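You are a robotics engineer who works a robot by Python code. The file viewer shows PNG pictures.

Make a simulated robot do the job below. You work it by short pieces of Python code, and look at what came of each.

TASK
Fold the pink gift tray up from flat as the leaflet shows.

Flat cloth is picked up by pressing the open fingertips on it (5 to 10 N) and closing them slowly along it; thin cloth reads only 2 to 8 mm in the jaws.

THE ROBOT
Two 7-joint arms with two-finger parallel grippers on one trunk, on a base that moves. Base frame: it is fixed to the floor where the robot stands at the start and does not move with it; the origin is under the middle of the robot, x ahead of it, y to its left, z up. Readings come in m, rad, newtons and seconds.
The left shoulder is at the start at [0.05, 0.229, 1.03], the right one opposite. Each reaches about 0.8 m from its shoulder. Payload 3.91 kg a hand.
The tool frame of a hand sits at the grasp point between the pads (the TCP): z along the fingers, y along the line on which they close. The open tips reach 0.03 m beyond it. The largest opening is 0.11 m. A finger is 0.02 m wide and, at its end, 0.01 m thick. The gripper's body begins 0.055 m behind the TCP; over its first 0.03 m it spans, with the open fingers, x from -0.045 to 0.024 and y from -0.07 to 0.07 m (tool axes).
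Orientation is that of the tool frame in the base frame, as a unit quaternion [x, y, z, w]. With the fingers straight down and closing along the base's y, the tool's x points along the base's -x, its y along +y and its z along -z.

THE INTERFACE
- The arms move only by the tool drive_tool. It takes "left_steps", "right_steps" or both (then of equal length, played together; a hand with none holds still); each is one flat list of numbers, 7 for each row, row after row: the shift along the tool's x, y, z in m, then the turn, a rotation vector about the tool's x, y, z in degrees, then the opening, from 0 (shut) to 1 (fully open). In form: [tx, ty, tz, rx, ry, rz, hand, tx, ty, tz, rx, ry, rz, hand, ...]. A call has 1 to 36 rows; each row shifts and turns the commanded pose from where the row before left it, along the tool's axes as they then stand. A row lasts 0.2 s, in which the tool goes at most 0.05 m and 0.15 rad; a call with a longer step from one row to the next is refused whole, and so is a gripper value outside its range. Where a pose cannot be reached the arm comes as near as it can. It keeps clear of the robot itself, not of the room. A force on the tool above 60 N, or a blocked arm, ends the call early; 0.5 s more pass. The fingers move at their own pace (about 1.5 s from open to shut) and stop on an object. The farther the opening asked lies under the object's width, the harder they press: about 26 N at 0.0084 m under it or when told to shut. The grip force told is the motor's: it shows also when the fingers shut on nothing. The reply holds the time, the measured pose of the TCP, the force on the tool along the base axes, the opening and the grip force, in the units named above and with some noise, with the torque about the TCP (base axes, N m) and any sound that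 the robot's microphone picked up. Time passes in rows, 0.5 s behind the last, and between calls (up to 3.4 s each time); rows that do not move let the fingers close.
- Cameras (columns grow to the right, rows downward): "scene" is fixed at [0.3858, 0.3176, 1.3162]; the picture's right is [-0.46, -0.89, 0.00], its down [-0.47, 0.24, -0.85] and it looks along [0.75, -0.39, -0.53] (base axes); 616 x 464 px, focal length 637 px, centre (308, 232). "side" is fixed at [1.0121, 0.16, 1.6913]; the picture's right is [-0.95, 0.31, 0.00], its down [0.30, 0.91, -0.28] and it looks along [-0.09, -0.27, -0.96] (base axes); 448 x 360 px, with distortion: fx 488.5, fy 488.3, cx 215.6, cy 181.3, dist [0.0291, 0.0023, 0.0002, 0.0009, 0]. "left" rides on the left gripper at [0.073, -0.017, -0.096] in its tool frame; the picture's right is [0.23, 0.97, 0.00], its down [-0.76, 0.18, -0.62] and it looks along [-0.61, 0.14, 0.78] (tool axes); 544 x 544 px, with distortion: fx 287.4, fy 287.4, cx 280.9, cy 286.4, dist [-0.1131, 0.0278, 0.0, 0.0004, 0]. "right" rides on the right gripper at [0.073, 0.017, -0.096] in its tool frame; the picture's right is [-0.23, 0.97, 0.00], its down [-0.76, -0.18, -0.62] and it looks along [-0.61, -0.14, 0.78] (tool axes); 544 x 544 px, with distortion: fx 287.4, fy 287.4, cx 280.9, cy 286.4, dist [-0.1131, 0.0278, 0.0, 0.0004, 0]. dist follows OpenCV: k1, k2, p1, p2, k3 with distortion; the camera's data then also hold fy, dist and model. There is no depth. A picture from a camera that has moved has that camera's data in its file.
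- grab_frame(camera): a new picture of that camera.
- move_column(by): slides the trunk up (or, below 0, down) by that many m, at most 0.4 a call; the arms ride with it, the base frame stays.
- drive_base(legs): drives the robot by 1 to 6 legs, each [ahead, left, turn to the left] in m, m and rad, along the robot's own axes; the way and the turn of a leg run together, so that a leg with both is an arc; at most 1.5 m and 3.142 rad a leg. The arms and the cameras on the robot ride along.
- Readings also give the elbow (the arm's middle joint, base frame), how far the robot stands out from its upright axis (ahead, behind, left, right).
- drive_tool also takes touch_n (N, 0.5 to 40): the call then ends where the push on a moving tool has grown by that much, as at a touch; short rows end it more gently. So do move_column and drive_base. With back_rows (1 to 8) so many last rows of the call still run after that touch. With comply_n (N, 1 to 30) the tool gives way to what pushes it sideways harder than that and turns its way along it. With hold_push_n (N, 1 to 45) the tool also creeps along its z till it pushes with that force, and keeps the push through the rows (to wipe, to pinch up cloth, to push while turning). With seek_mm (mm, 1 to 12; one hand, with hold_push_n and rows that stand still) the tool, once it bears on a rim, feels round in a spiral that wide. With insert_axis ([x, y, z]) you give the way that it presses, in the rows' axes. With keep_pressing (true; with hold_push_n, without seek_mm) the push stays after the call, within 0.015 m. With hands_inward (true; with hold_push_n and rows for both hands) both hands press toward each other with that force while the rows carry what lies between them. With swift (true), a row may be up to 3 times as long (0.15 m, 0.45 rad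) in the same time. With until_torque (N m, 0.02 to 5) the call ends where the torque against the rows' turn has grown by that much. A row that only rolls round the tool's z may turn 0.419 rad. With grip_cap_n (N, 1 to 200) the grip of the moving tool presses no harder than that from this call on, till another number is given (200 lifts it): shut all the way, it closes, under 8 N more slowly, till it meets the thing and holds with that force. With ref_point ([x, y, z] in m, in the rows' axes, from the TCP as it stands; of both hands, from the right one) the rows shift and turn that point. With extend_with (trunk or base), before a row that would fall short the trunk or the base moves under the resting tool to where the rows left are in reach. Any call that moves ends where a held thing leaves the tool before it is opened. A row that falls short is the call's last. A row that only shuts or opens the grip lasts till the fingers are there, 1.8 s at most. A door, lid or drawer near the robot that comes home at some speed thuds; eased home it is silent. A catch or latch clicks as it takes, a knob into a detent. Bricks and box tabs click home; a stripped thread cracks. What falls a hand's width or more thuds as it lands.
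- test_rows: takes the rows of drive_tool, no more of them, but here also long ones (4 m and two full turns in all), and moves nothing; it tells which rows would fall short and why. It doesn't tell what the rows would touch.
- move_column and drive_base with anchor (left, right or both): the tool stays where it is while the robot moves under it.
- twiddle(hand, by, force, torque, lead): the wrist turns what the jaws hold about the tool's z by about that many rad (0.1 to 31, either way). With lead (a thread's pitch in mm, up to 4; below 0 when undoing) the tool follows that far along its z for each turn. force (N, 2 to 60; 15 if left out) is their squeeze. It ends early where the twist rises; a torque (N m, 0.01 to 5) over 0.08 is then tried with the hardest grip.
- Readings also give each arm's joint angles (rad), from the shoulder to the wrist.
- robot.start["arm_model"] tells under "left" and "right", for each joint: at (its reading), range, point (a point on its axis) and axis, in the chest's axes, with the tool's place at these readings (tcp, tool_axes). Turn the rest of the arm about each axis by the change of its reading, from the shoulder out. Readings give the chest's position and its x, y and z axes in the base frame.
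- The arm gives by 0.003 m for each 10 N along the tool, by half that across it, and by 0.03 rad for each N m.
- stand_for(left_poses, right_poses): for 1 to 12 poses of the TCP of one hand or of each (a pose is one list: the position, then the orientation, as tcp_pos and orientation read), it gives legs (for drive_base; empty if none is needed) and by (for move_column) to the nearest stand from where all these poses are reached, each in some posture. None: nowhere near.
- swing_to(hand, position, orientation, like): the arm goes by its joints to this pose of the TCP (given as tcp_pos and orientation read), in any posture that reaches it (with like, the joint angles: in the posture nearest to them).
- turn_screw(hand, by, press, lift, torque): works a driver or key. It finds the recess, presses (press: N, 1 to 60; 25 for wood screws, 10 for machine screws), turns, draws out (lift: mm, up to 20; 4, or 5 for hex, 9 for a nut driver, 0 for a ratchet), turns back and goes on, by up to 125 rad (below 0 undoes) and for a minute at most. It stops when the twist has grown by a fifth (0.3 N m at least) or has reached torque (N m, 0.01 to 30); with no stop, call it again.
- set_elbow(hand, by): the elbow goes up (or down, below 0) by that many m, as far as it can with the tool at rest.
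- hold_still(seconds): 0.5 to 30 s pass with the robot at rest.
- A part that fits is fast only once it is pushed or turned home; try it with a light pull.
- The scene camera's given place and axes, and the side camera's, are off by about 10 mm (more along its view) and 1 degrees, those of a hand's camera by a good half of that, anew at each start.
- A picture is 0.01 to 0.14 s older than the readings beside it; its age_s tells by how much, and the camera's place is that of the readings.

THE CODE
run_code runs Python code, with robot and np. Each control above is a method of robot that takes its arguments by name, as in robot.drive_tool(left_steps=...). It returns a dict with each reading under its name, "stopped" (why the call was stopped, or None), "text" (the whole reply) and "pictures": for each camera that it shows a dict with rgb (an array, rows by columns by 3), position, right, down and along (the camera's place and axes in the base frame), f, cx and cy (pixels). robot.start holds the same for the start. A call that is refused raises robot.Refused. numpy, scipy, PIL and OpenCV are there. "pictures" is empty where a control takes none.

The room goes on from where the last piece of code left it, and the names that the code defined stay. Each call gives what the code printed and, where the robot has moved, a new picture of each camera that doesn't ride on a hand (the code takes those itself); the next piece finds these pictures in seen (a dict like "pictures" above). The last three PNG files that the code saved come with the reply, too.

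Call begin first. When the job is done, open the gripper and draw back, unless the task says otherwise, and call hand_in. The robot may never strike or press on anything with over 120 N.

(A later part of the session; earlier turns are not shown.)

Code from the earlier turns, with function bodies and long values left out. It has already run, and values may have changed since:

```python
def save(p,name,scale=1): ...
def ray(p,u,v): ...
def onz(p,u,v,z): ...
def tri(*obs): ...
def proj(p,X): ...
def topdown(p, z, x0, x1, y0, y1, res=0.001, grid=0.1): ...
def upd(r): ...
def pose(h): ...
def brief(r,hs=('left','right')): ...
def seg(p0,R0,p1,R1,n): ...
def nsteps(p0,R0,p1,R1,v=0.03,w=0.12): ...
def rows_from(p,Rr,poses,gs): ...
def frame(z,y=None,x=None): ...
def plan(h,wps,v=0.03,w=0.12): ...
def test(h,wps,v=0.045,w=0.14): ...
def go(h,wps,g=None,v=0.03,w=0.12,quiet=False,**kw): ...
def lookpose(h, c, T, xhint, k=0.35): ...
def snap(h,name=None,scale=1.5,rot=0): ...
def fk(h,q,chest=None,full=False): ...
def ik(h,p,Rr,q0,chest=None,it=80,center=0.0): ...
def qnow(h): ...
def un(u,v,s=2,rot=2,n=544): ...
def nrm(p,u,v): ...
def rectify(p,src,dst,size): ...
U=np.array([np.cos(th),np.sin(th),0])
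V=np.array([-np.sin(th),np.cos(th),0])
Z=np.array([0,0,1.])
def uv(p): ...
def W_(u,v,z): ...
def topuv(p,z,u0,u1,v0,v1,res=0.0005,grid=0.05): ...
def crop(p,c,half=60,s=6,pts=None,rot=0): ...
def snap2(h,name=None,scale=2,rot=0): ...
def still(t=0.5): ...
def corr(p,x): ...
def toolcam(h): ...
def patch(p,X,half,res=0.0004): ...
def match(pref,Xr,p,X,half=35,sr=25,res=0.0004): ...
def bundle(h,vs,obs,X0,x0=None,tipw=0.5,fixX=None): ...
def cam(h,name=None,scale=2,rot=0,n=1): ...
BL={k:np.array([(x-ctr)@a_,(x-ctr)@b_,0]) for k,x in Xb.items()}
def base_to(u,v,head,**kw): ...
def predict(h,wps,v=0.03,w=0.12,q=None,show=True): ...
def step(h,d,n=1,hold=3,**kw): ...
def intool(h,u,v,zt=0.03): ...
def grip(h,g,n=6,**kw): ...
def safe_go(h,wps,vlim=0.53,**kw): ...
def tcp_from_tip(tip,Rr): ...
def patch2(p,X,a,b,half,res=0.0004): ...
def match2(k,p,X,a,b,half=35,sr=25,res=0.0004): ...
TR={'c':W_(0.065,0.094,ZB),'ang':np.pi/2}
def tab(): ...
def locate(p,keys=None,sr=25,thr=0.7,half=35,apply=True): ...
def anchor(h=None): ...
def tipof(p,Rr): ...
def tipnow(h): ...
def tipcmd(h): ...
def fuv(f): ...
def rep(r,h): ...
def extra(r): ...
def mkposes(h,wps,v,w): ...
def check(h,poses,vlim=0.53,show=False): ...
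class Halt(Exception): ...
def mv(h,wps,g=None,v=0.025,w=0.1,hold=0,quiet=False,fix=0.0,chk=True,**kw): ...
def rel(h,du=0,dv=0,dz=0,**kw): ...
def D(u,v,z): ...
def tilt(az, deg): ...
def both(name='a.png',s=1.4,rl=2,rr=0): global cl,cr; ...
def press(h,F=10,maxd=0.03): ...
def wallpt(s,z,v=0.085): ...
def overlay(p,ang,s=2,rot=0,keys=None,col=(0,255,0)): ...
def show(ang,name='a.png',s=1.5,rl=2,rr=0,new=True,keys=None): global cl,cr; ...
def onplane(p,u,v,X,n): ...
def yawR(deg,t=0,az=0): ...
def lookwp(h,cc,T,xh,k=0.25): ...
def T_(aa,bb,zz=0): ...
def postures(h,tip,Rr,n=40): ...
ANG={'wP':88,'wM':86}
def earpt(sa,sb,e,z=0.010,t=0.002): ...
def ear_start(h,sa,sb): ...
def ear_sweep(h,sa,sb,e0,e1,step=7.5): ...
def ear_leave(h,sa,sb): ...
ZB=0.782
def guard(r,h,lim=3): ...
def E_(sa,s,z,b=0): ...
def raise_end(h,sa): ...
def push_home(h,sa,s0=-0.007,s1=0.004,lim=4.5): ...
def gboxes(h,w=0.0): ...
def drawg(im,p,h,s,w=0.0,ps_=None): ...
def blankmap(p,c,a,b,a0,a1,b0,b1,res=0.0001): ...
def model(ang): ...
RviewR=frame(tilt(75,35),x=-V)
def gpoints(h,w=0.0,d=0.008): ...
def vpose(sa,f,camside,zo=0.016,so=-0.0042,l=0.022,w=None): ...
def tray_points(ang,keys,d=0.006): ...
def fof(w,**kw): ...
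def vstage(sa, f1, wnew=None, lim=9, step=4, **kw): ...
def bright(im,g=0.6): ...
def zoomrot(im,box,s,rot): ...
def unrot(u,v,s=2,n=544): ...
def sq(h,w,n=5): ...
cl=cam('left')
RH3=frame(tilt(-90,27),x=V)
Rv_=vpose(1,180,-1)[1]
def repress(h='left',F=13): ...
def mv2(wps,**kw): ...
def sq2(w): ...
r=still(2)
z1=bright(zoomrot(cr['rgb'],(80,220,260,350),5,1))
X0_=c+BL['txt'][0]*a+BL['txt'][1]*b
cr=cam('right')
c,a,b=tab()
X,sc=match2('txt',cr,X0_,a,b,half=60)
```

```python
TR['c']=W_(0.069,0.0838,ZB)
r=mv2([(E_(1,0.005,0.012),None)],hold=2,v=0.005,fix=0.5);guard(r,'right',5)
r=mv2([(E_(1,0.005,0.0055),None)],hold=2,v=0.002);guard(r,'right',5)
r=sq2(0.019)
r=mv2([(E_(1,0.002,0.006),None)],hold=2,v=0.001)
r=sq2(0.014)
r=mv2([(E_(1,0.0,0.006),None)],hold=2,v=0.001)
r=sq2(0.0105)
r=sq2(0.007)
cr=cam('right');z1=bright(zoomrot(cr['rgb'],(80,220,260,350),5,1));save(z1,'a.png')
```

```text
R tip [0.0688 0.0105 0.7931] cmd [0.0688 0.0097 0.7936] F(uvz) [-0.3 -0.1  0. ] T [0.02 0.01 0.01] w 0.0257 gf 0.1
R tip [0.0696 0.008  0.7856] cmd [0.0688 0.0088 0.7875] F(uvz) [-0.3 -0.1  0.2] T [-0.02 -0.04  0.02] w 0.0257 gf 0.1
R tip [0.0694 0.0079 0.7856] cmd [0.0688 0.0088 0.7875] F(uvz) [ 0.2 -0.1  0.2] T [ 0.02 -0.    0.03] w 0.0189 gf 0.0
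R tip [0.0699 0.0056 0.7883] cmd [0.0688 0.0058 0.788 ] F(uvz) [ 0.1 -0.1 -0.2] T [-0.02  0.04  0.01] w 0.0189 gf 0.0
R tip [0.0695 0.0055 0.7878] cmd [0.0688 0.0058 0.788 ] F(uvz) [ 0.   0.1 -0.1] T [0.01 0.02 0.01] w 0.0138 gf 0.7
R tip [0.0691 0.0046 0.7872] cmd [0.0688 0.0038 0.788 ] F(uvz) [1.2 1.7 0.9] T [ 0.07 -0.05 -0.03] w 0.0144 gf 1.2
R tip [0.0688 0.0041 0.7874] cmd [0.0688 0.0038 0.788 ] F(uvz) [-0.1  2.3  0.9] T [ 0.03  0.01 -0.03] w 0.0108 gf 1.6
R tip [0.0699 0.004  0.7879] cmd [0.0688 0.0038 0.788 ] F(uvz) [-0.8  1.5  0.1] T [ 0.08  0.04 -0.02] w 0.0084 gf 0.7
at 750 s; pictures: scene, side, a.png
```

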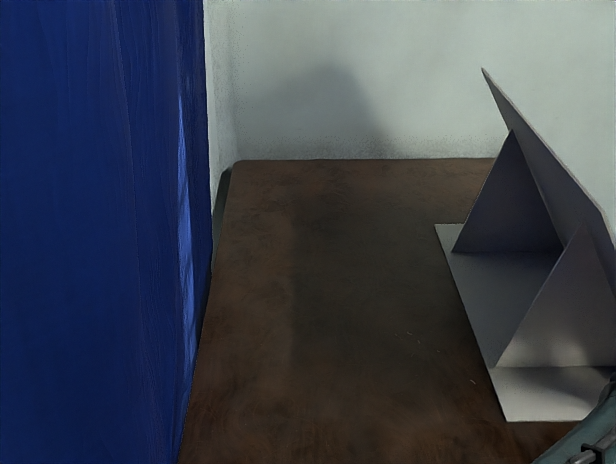

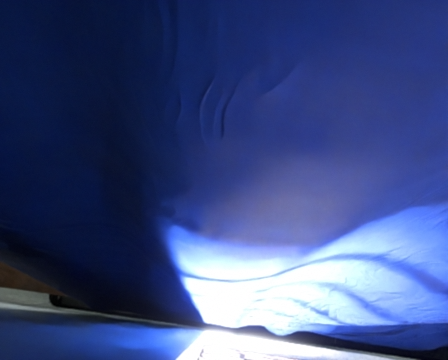

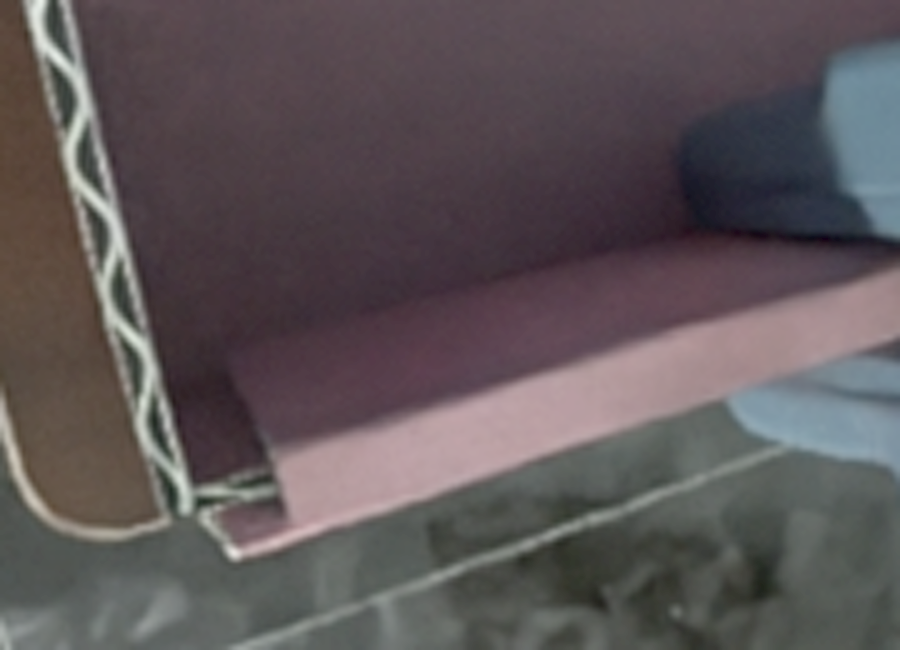

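```python
def zz(): 
    global cr
    cr=cam('right');return bright(zoomrot(cr['rgb'],(80,220,260,350),4.5,1))
r=sq2(0.0035)
z1=zz()
for dz in (0.0045,0.003):
    r=mv2([(E_(1,0.0,dz),None)],hold=3,v=0.001)
z2=zz()
r=still(8);rep(r,'right')
r=sq2(0.0075)
r=mv2([(E_(1,0.0,0.005),None)],hold=2,v=0.001)
r=sq2(0.011)
z3=zz()
r=sq2(0.0145);r=sq2(0.018);r=sq2(0.026)
z4=zz()
save(np.vstack([np.hstack([z1,z2]),np.hstack([z3,z4])]),'a.png')
```

```text
R tip [0.0703 0.0036 0.7881] cmd [0.0688 0.0038 0.788 ] F(uvz) [-0.2  1.4 -0.2] T [ 0.   -0.03 -0.02] w 0.0060 gf 9.4
R tip [0.0703 0.0036 0.7881] cmd [0.0688 0.0038 0.7865] F(uvz) [ 1.  -0.1  3.3] T [-0.01 -0.03 -0.03] w 0.0060 gf 9.1
R tip [0.0703 0.0036 0.7881] cmd [0.0688 0.0038 0.785 ] F(uvz) [0.2 0.1 5.7] T [ 0.01  0.03 -0.04] w 0.0060 gf 9.1
R tip [0.0703 0.0036 0.7881] cmd [0.0688 0.0038 0.785 ] F(uvz) [ 0.7 -0.1  5.4] T [ 0.    0.04 -0.04] w 0.0060 gf 8.7
R tip [0.0685 0.0035 0.7874] cmd [0.0688 0.0038 0.785 ] F(uvz) [-0.2  0.4  0.3] T [-0.01  0.02  0.01] w 0.0081 gf 0.0
R tip [0.0701 0.0039 0.7857] cmd [0.0688 0.0038 0.787 ] F(uvz) [-0.1 -0.2 -0.2] T [ 0.01  0.   -0.01] w 0.0081 gf 0.2
R tip [0.0701 0.0036 0.7858] cmd [0.0688 0.0038 0.787 ] F(uvz) [-0.  -0.1  0. ] T [0.01 0.02 0.03] w 0.0107 gf 0.1
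R tip [0.0698 0.0035 0.7874] cmd [0.0688 0.0038 0.787 ] F(uvz) [-0.2  0.  -0. ] T [-0.03 -0.01  0.03] w 0.0148 gf 0.1
R tip [0.0694 0.0034 0.788 ] cmd [0.0688 0.0038 0.787 ] F(uvz) [ 0.1  0.2 -0.2] T [-0.02  0.02  0.02] w 0.0182 gf 0.0
R tip [0.0694 0.0042 0.7863] cmd [0.0688 0.0038 0.787 ] F(uvz) [-0.1  0.   0.2] T [-0.04  0.    0.02] w 0.0261 gf 0.0
at 770 s; pictures: scene, side, a.png
```

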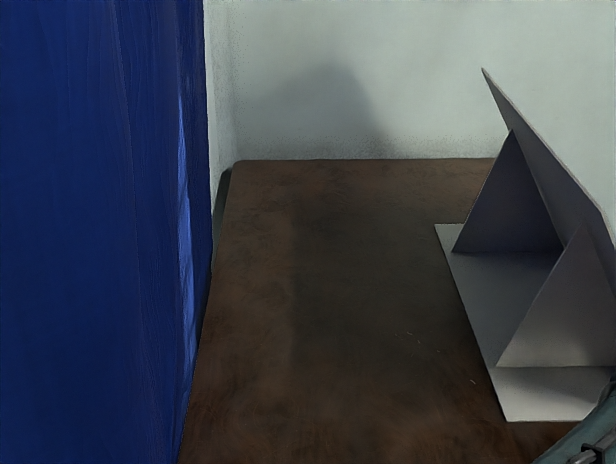

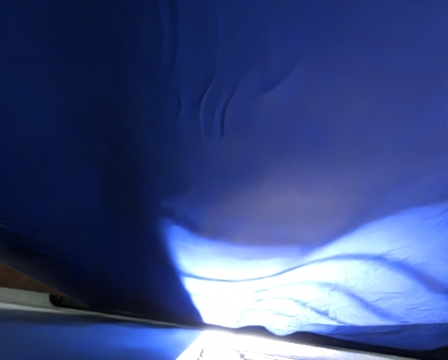

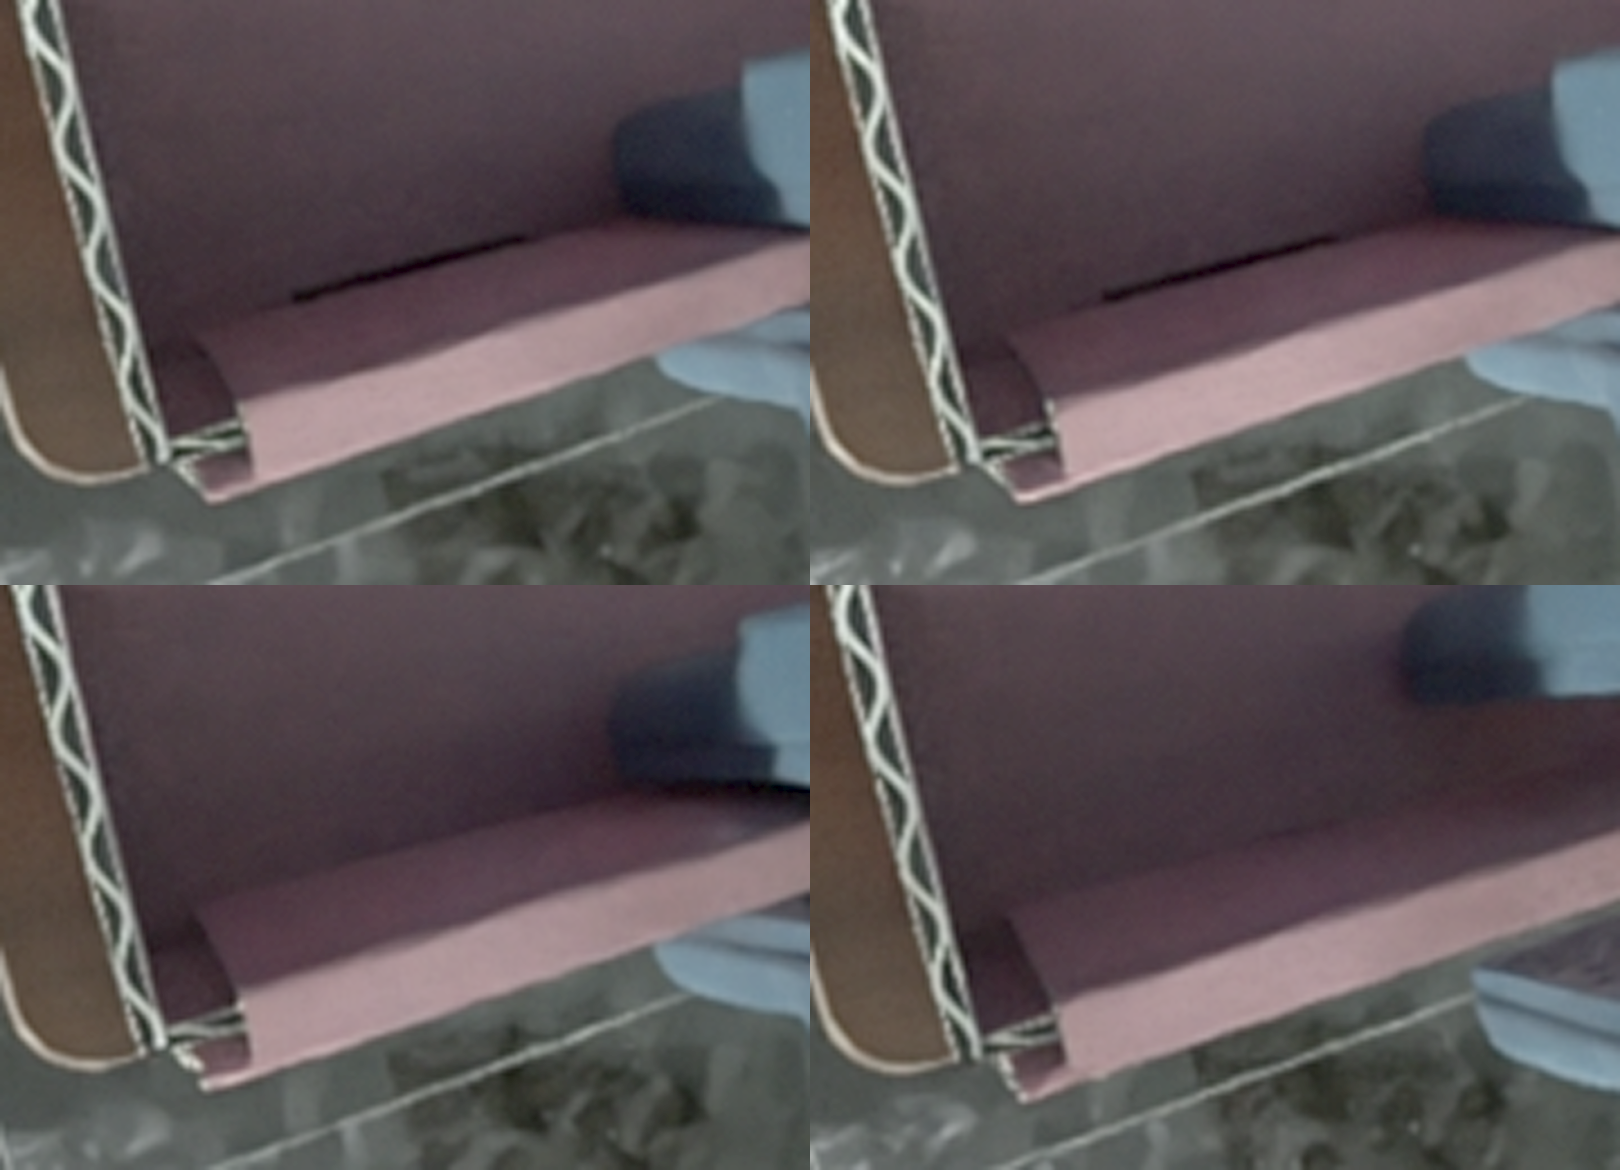

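```python
rel('right',dz=0.05,v=0.006,fix=0.7,quiet=True)
mv('right',[(E_(1,0.001,0.052),Rv_)],g=0.0,hold=4,fix=0.5)
press('right',12);r=still(5);rep(r,'right');extra(r)
rel('right',dz=0.008,v=0.001,fix=1.0,hold=1)
rel('right',dz=0.02,v=0.008,quiet=True)
mv('right',[((0.05,-0.08,0.89),None),((0.03,-0.14,0.89),RviewR)],g=1.0,fix=0.5)
rel('left',dz=0.02,v=0.005,fix=1.0,hold=1)
mv('left',[((0.069,0.10,0.85),None),(E_(-1,0.001+0.002,0.06),frame(-Z,x=V)),(E_(-1,0.003,0.052),None)],v=0.012,fix=0.5,hold=2)
both('a.png',rr=2)
```

```text
R tip [0.0693 0.0055 0.8336] cmd [0.069  0.0052 0.8338] F(uvz) [ 0.1 -0.5 -0. ] T [0.   0.   0.03] w 0.0001 gf 20.4
  !! heard: click, click stopped in row 12 (right hand): the force on the tool changed by as much as was asked; the commanded pose now lies on the row's line, as far along as the tool got
R tip [0.0693 0.0051 0.8196] cmd [0.0717 0.0045 0.8142] F(uvz) [ 0.3 -0.5 12.3] T [-0.04  0.02 -0.02] w 0.0001 gf 20.4
R tip [0.0691 0.0051 0.8196] cmd [0.0717 0.0045 0.8142] F(uvz) [ 0.9 -0.6 12. ] T [0.01 0.03 0.03] w 0.0001 gf 21.0
R tip [0.0677 0.004  0.8233] cmd [0.0677 0.004  0.8233] F(uvz) [ 0.3  0.8 -0.1] T [ 0.01 -0.    0.02] w 0.0001 gf 20.8
R tip [ 0.0305 -0.1411  0.8883] cmd [ 0.0302 -0.1406  0.8892] F(uvz) [-0.3 -1.2  0.3] T [ 0.05 -0.01  0.01] w 0.1100 gf 0.0
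L tip [0.0688 0.0998 0.8068] cmd [0.0688 0.0998 0.8068] F(uvz) [ 0.5 -0.5  0.3] T [-0.02 -0.03 -0.02] w 0.0003 gf 20.1
L tip [0.0694 0.1606 0.834 ] cmd [0.0693 0.1607 0.834 ] F(uvz) [ 0.2 -0.3 -0.6] T [ 0.   -0.01  0.  ] w 0.0003 gf 20.3
at 801 s; pictures: scene, side, a.png
```

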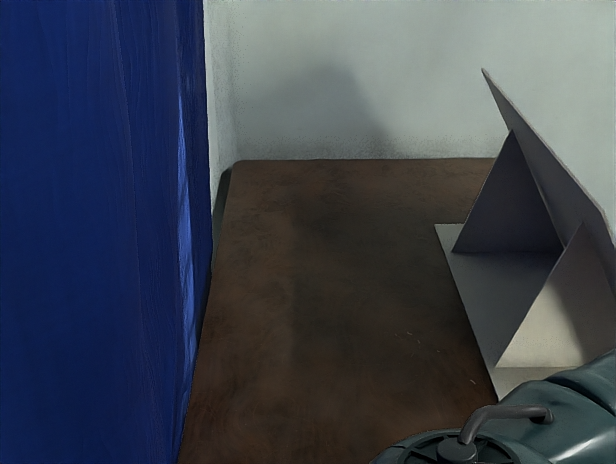

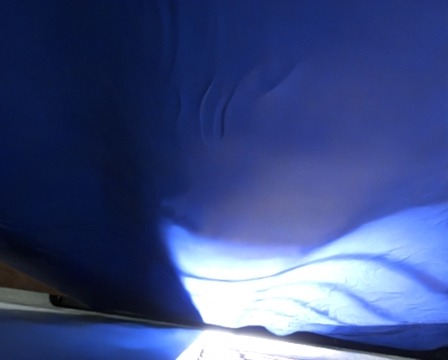

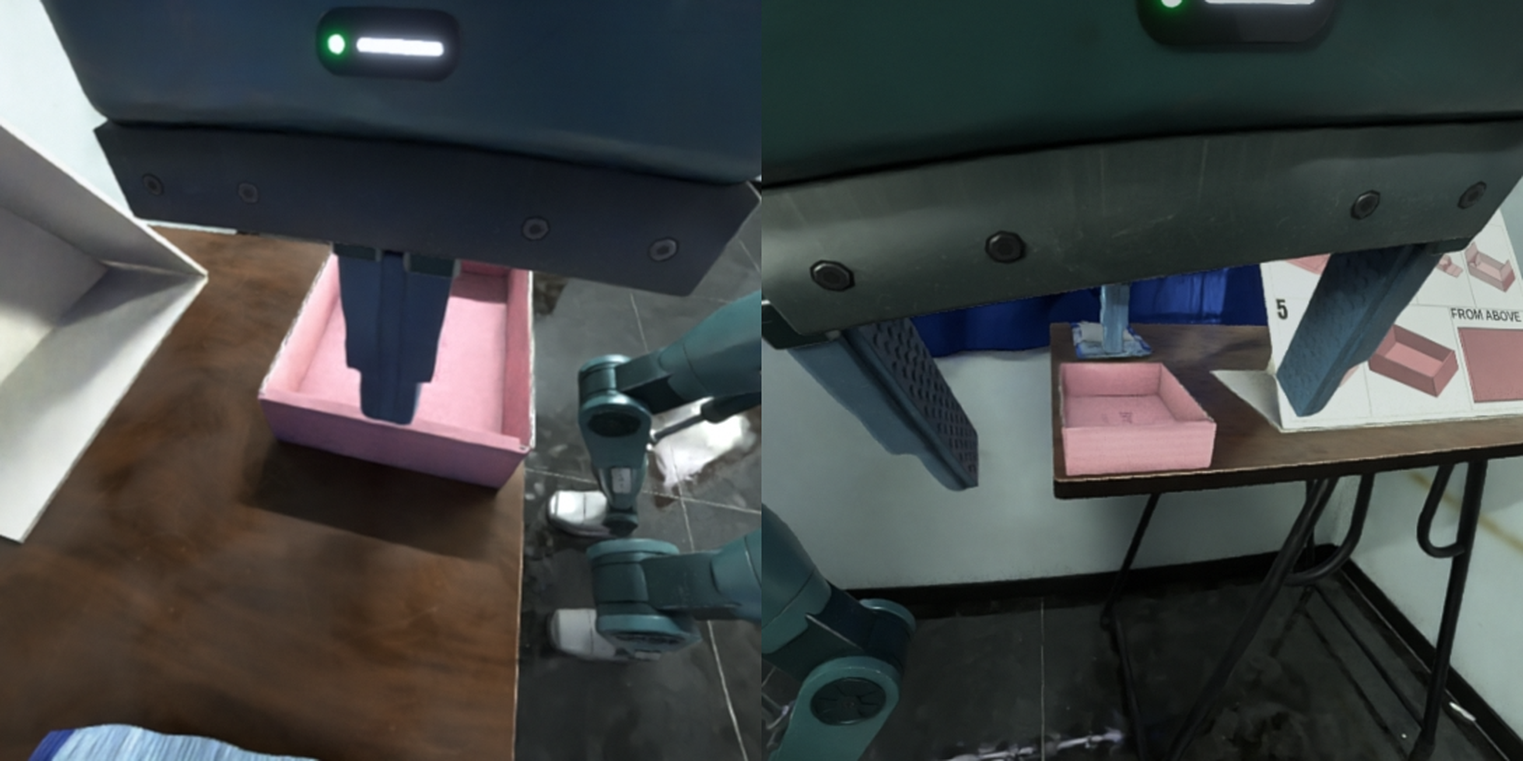

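```python
import inspect
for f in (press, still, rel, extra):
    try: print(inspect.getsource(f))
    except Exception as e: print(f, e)
```

```text
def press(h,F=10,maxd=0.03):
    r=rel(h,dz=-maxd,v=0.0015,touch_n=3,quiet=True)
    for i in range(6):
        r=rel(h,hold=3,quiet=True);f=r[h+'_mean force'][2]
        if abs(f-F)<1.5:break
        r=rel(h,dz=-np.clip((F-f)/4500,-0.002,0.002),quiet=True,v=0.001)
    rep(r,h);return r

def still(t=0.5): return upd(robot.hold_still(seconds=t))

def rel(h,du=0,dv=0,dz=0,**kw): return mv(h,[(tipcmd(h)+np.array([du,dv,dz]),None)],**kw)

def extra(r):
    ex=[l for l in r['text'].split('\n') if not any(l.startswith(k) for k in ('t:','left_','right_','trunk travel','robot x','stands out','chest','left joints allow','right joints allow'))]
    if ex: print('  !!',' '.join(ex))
at 801 s; pictures: none, as the robot has not moved
```

```python
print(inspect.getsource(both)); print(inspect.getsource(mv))
both('a',1.5)
```

```text
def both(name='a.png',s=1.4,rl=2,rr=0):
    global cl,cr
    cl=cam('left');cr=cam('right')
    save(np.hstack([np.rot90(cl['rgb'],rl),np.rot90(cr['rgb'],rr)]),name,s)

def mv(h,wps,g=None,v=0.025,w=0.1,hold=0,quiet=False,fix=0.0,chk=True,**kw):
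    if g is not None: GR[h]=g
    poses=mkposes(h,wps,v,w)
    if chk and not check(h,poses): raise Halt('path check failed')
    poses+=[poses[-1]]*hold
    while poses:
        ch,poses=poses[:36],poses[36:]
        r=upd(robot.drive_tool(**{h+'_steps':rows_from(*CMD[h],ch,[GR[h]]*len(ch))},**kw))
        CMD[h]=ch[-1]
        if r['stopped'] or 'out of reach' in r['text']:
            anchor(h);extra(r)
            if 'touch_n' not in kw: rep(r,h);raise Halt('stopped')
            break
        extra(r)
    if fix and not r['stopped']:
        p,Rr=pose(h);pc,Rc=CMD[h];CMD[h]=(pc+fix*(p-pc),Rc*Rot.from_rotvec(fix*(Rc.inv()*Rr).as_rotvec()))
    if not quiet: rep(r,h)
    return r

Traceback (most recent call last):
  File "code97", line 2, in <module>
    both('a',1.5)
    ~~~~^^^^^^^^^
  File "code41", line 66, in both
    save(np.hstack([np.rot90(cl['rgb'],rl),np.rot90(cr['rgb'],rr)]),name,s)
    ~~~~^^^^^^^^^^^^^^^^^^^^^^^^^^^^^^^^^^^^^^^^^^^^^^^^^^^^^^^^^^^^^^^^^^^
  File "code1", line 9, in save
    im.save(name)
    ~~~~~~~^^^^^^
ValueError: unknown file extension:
at 801 s; pictures: none, as the robot has not moved
```

```python
both('a.png',1.5,rr=2)
```

```text
at 801 s; pictures: a.png
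```

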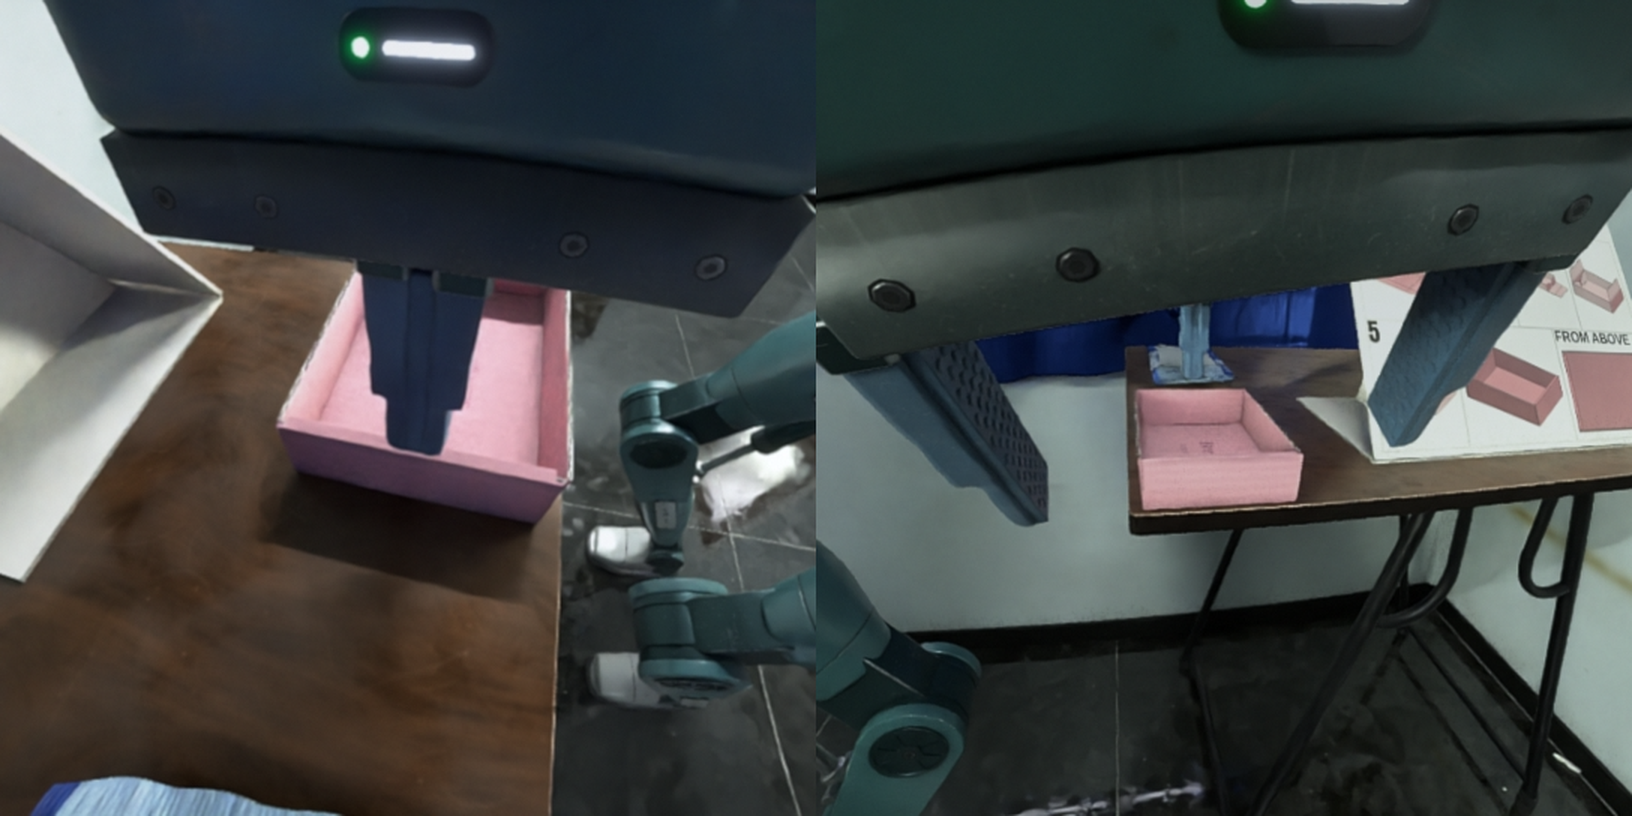

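```python
r=press('left',12); r=still(3); extra(r); rep(r,'left')
both('a.png',1.5,rr=2)
```

```text
!! heard: click, click stopped in row 12 (left hand): the force on the tool changed by as much as was asked; the commanded pose now lies on the row's line, as far along as the tool got
  !! heard: click, click
  !! heard: click, click
L tip [0.068  0.1607 0.8199] cmd [0.0678 0.1606 0.8146] F(uvz) [-0.7 -0.5 11.7] T [-0.06  0.03  0.04] w 0.0003 gf 20.4
L tip [0.0681 0.1608 0.8199] cmd [0.0678 0.1606 0.8146] F(uvz) [-0.4 -0.7 11.4] T [-0.04  0.06 -0.01] w 0.0003 gf 20.5
at 814 s; pictures: scene, side, a.png
```

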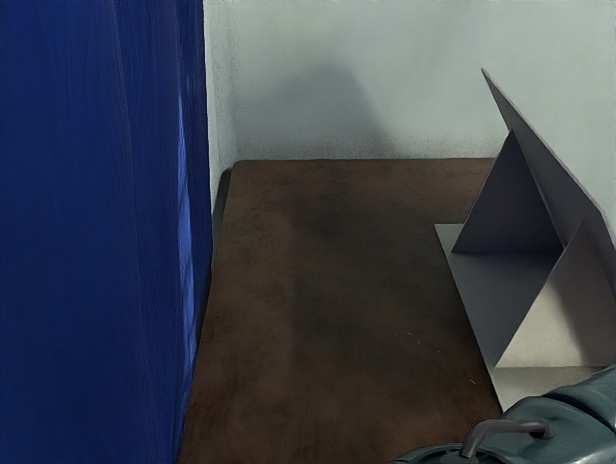

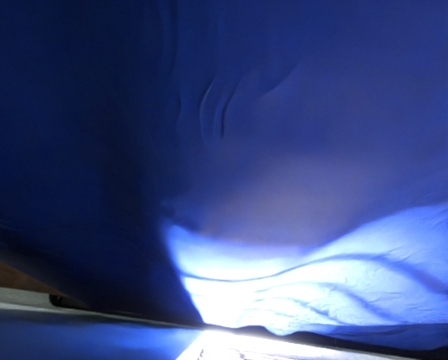

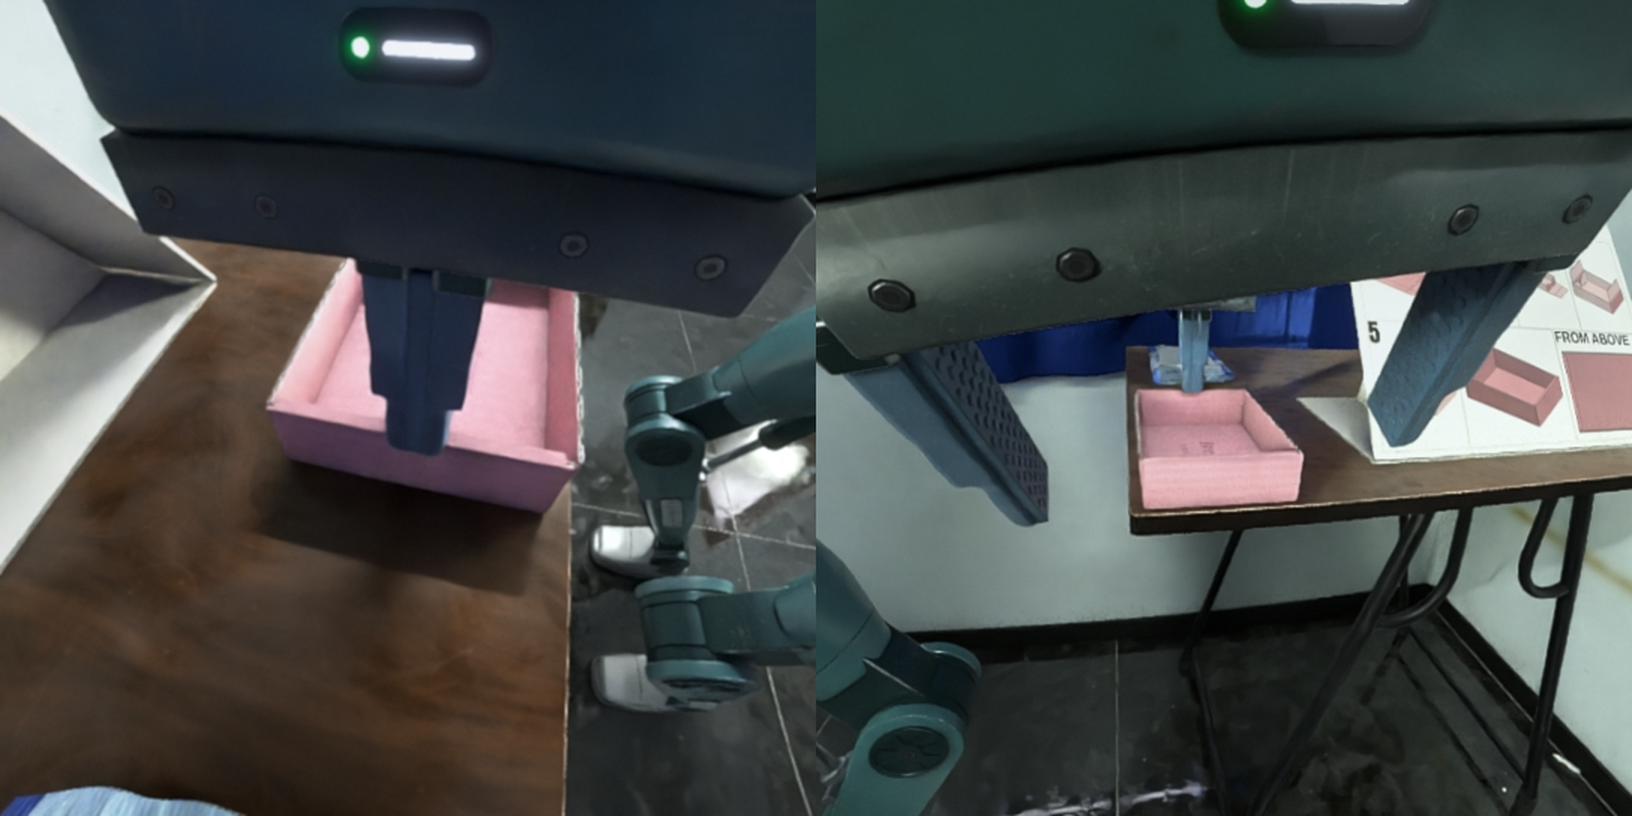

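```python
rel('left',dz=0.009,v=0.001,fix=1.0,hold=1)
rel('left',dz=0.03,v=0.01,hold=1)
r=still(3); extra(r)
both('a.png',1.5,rr=2)
c=cam('right'); im=np.rot90(c['rgb'],2)[240:360,190:350]
save(im,'b.png',7)
```

```text
L tip [0.0678 0.1619 0.8235] cmd [0.0678 0.1619 0.8235] F(uvz) [0.1 0.8 0. ] T [0. 0. 0.] w 0.0003 gf 20.2
L tip [0.0682 0.1611 0.8528] cmd [0.0678 0.1619 0.8535] F(uvz) [ 0.2 -0.9  0.3] T [0.03 0.04 0.01] w 0.0003 gf 20.4
at 820 s; pictures: scene, side, a.png, b.png
```

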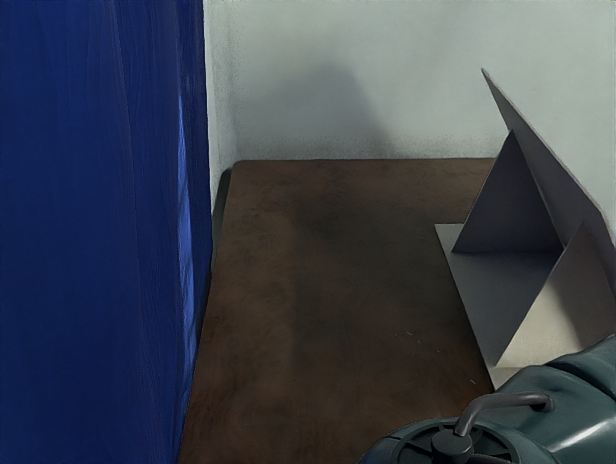

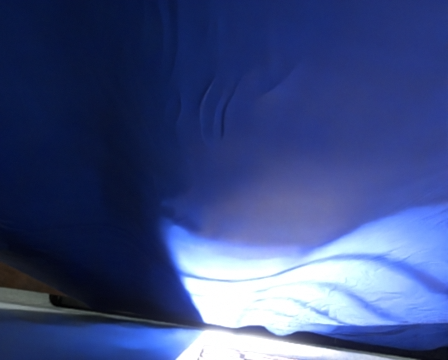

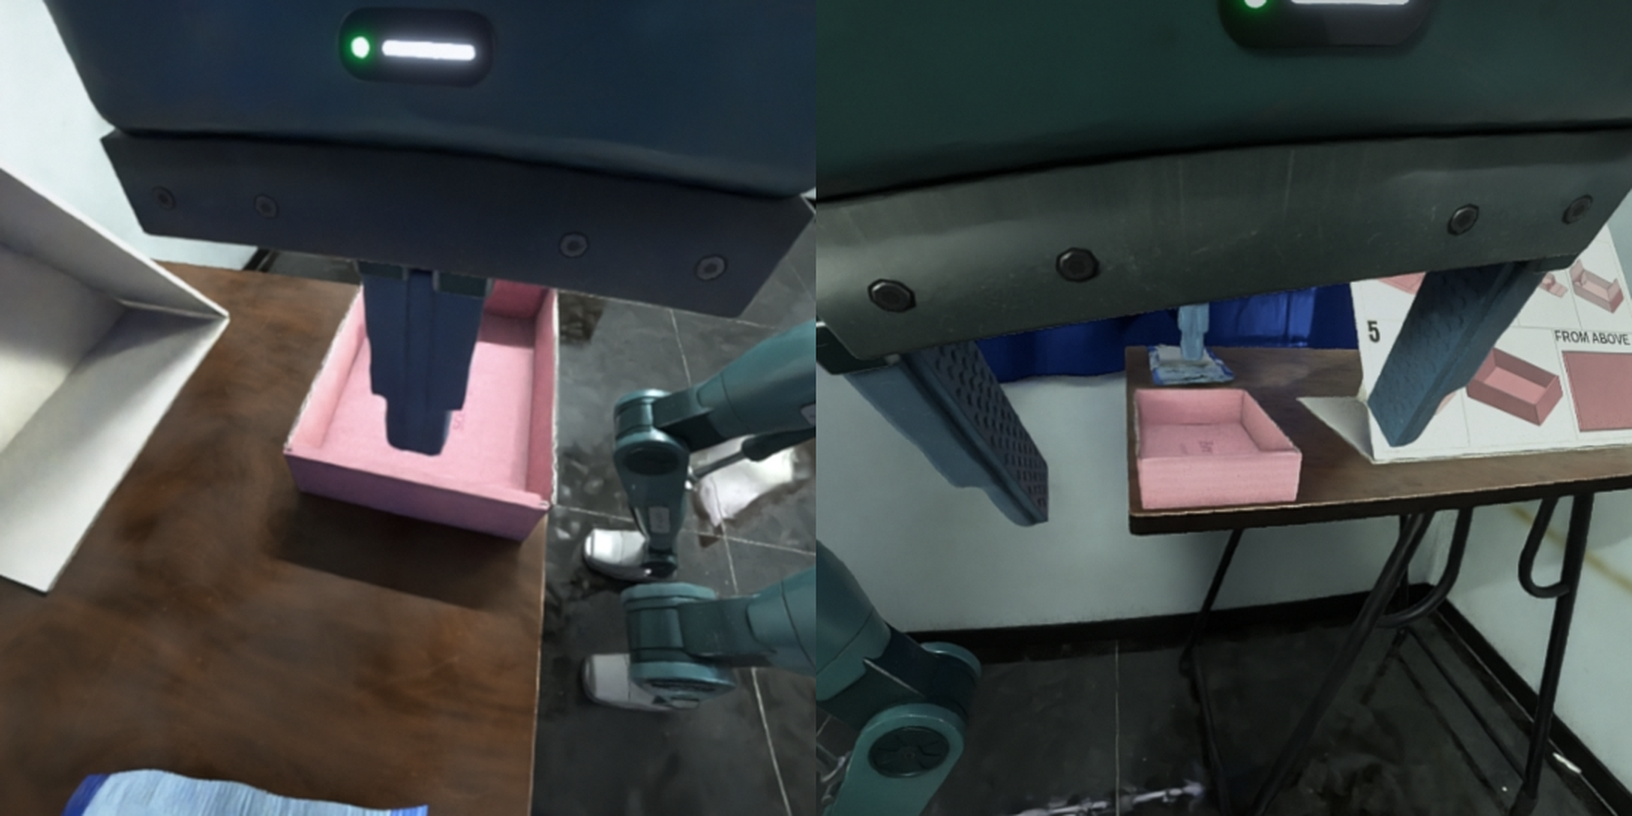

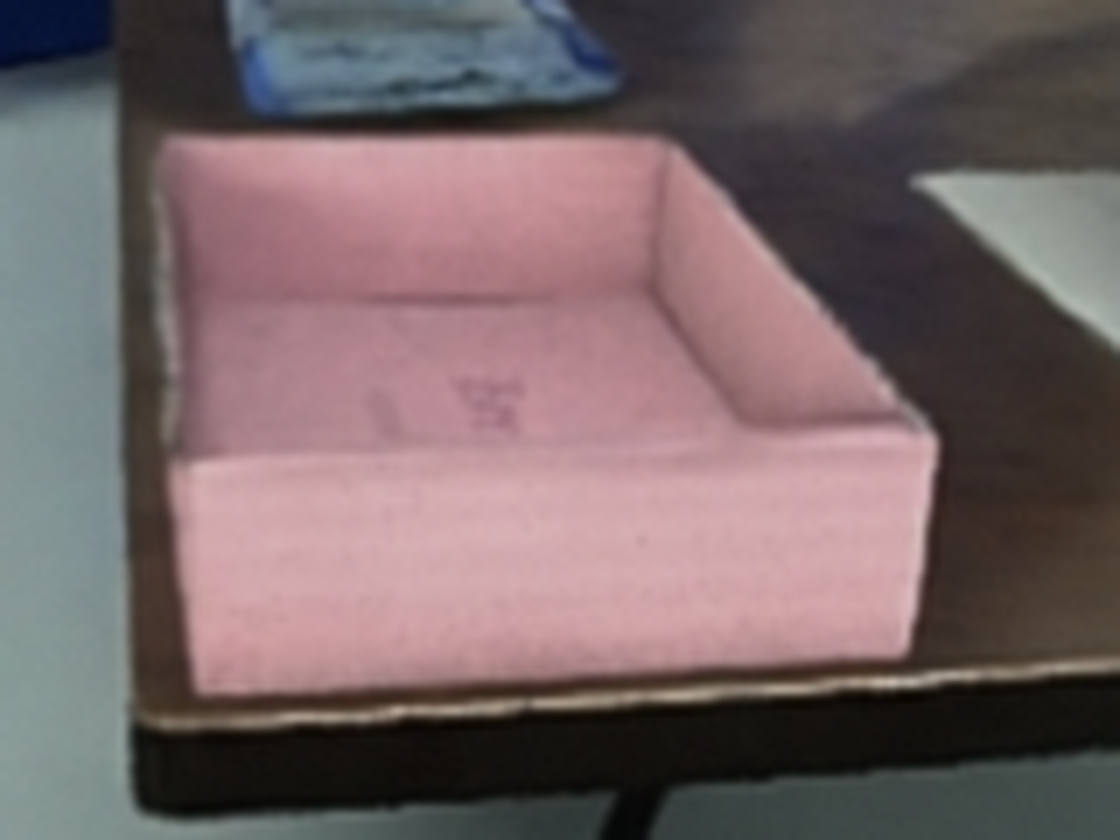

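```python
rel('left',dz=-0.026,v=0.01,hold=1)
r=press('left',8); r=still(2); extra(r); rep(r,'left')
rel('left',dz=0.009,v=0.001,fix=1.0,hold=1)
r=still(1); extra(r)
```

```text
L tip [0.0662 0.1612 0.827 ] cmd [0.0678 0.1619 0.8275] F(uvz) [ 0.7 -0.8  0.4] T [-0.01 -0.03  0.01] w 0.0003 gf 20.8
  !! stopped in row 7 (left hand): the force on the tool changed by as much as was asked; the commanded pose now lies on the row's line, as far along as the tool got
L tip [0.0669 0.1614 0.8186] cmd [0.067  0.1612 0.8175] F(uvz) [-1.8 -0.   8.3] T [ 0.    0.04 -0.01] w 0.0003 gf 20.8
L tip [0.0669 0.1614 0.8186] cmd [0.067  0.1612 0.8175] F(uvz) [-1.6  0.   7.8] T [ 0.    0.04 -0.03] w 0.0003 gf 20.5
L tip [0.0688 0.1611 0.8266] cmd [0.0688 0.1611 0.8266] F(uvz) [-0.1 -0.   0.7] T [-0.01 -0.03  0.01] w 0.0003 gf 20.5
at 833 s; pictures: scene, side
```

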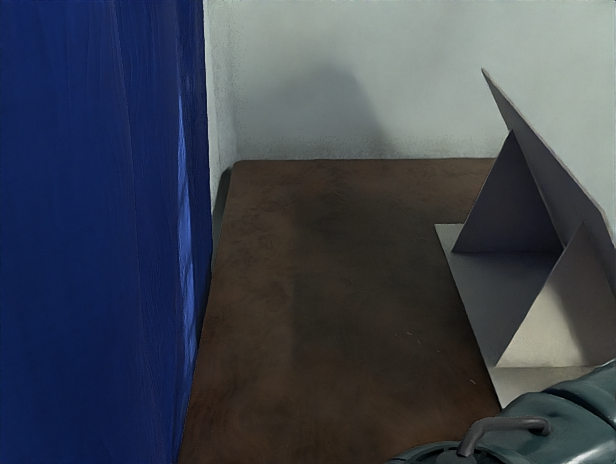

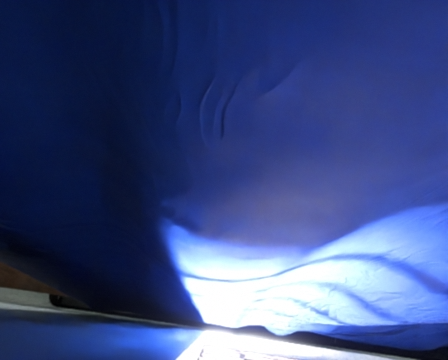

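```python
print(TR, T_(0,0,0), E_(1,0.004,0.04,0), E_(-1,0.004,0.04,0))
rel('left',dz=0.02,v=0.01)
mv('left',[(np.array([0.068,0.005,0.846]),None),(np.array([0.068,0.005,0.830]),None)],v=0.02,hold=2)
both('a.png',1.5,rr=2)
```

```text
{'c': array([ 0.5038, -0.1749,  0.782 ]), 'ang': np.float64(-1.573826752760794)} [0.069  0.0838 0.782 ] [0.0688 0.0078 0.822 ] [0.0692 0.1598 0.822 ]
L tip [0.0652 0.1606 0.8466] cmd [0.0688 0.1611 0.8466] F(uvz) [-0.2 -0.4  0.1] T [-0.01  0.    0.01] w 0.0003 gf 20.6
L tip [0.0662 0.0054 0.8276] cmd [0.068 0.005 0.83 ] F(uvz) [ 0.  -0.8 -0.2] T [-0.01  0.06 -0.01] w 0.0003 gf 20.3
at 836 s; pictures: scene, side, a.png
```

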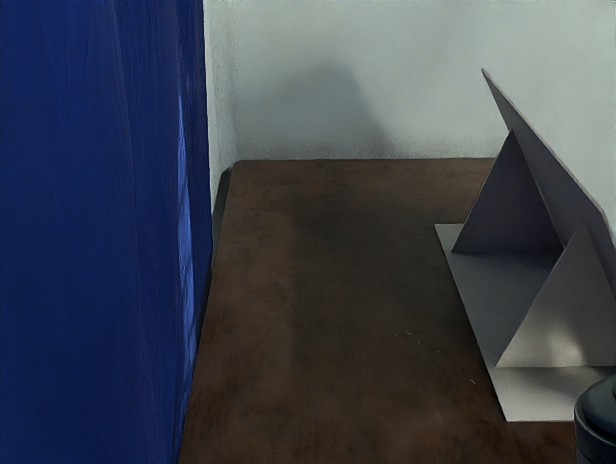

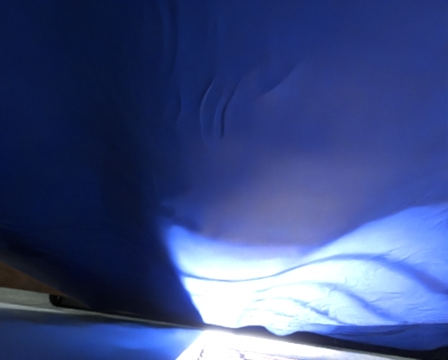

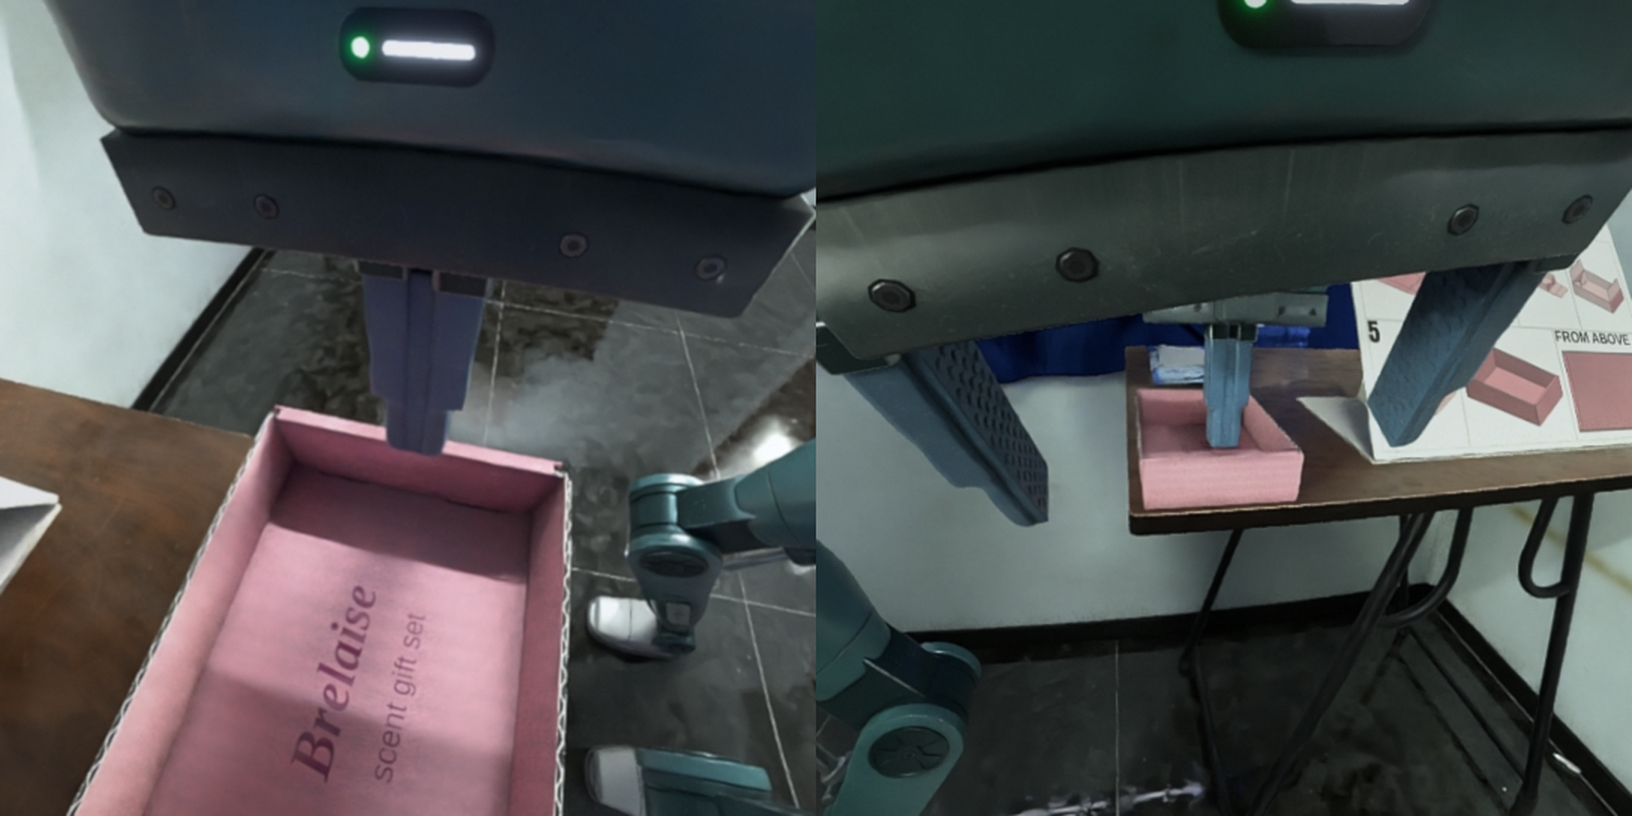

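```python
r=press('left',8); r=still(1.5); extra(r); rep(r,'left')
rel('left',dz=0.009,v=0.001,fix=1.0,hold=1)
rel('left',dz=0.012,v=0.005,hold=1)
c=cam('left'); im=np.rot90(c['rgb'],2)[250:400,160:400]
save(im,'b.png',6)
```

```text
!! stopped in row 8 (left hand): the force on the tool changed by as much as was asked; the commanded pose now lies on the row's line, as far along as the tool got
L tip [0.068  0.0038 0.8201] cmd [0.0679 0.0042 0.8162] F(uvz) [-0.7  0.8  8.5] T [0.06 0.02 0.01] w 0.0003 gf 20.1
L tip [0.068  0.0038 0.8201] cmd [0.0679 0.0042 0.8162] F(uvz) [-0.7  0.7  8.2] T [0.04 0.02 0.03] w 0.0003 gf 20.4
L tip [0.0676 0.0053 0.8261] cmd [0.0676 0.0053 0.8261] F(uvz) [-0.5 -0.5  0.5] T [-0.02 -0.01  0.01] w 0.0003 gf 20.1
L tip [0.0683 0.0038 0.8365] cmd [0.0676 0.0053 0.8381] F(uvz) [-0.1  0.2 -0.1] T [-0.01 -0.02 -0.01] w 0.0003 gf 20.8
at 850 s; pictures: scene, side, b.png
```

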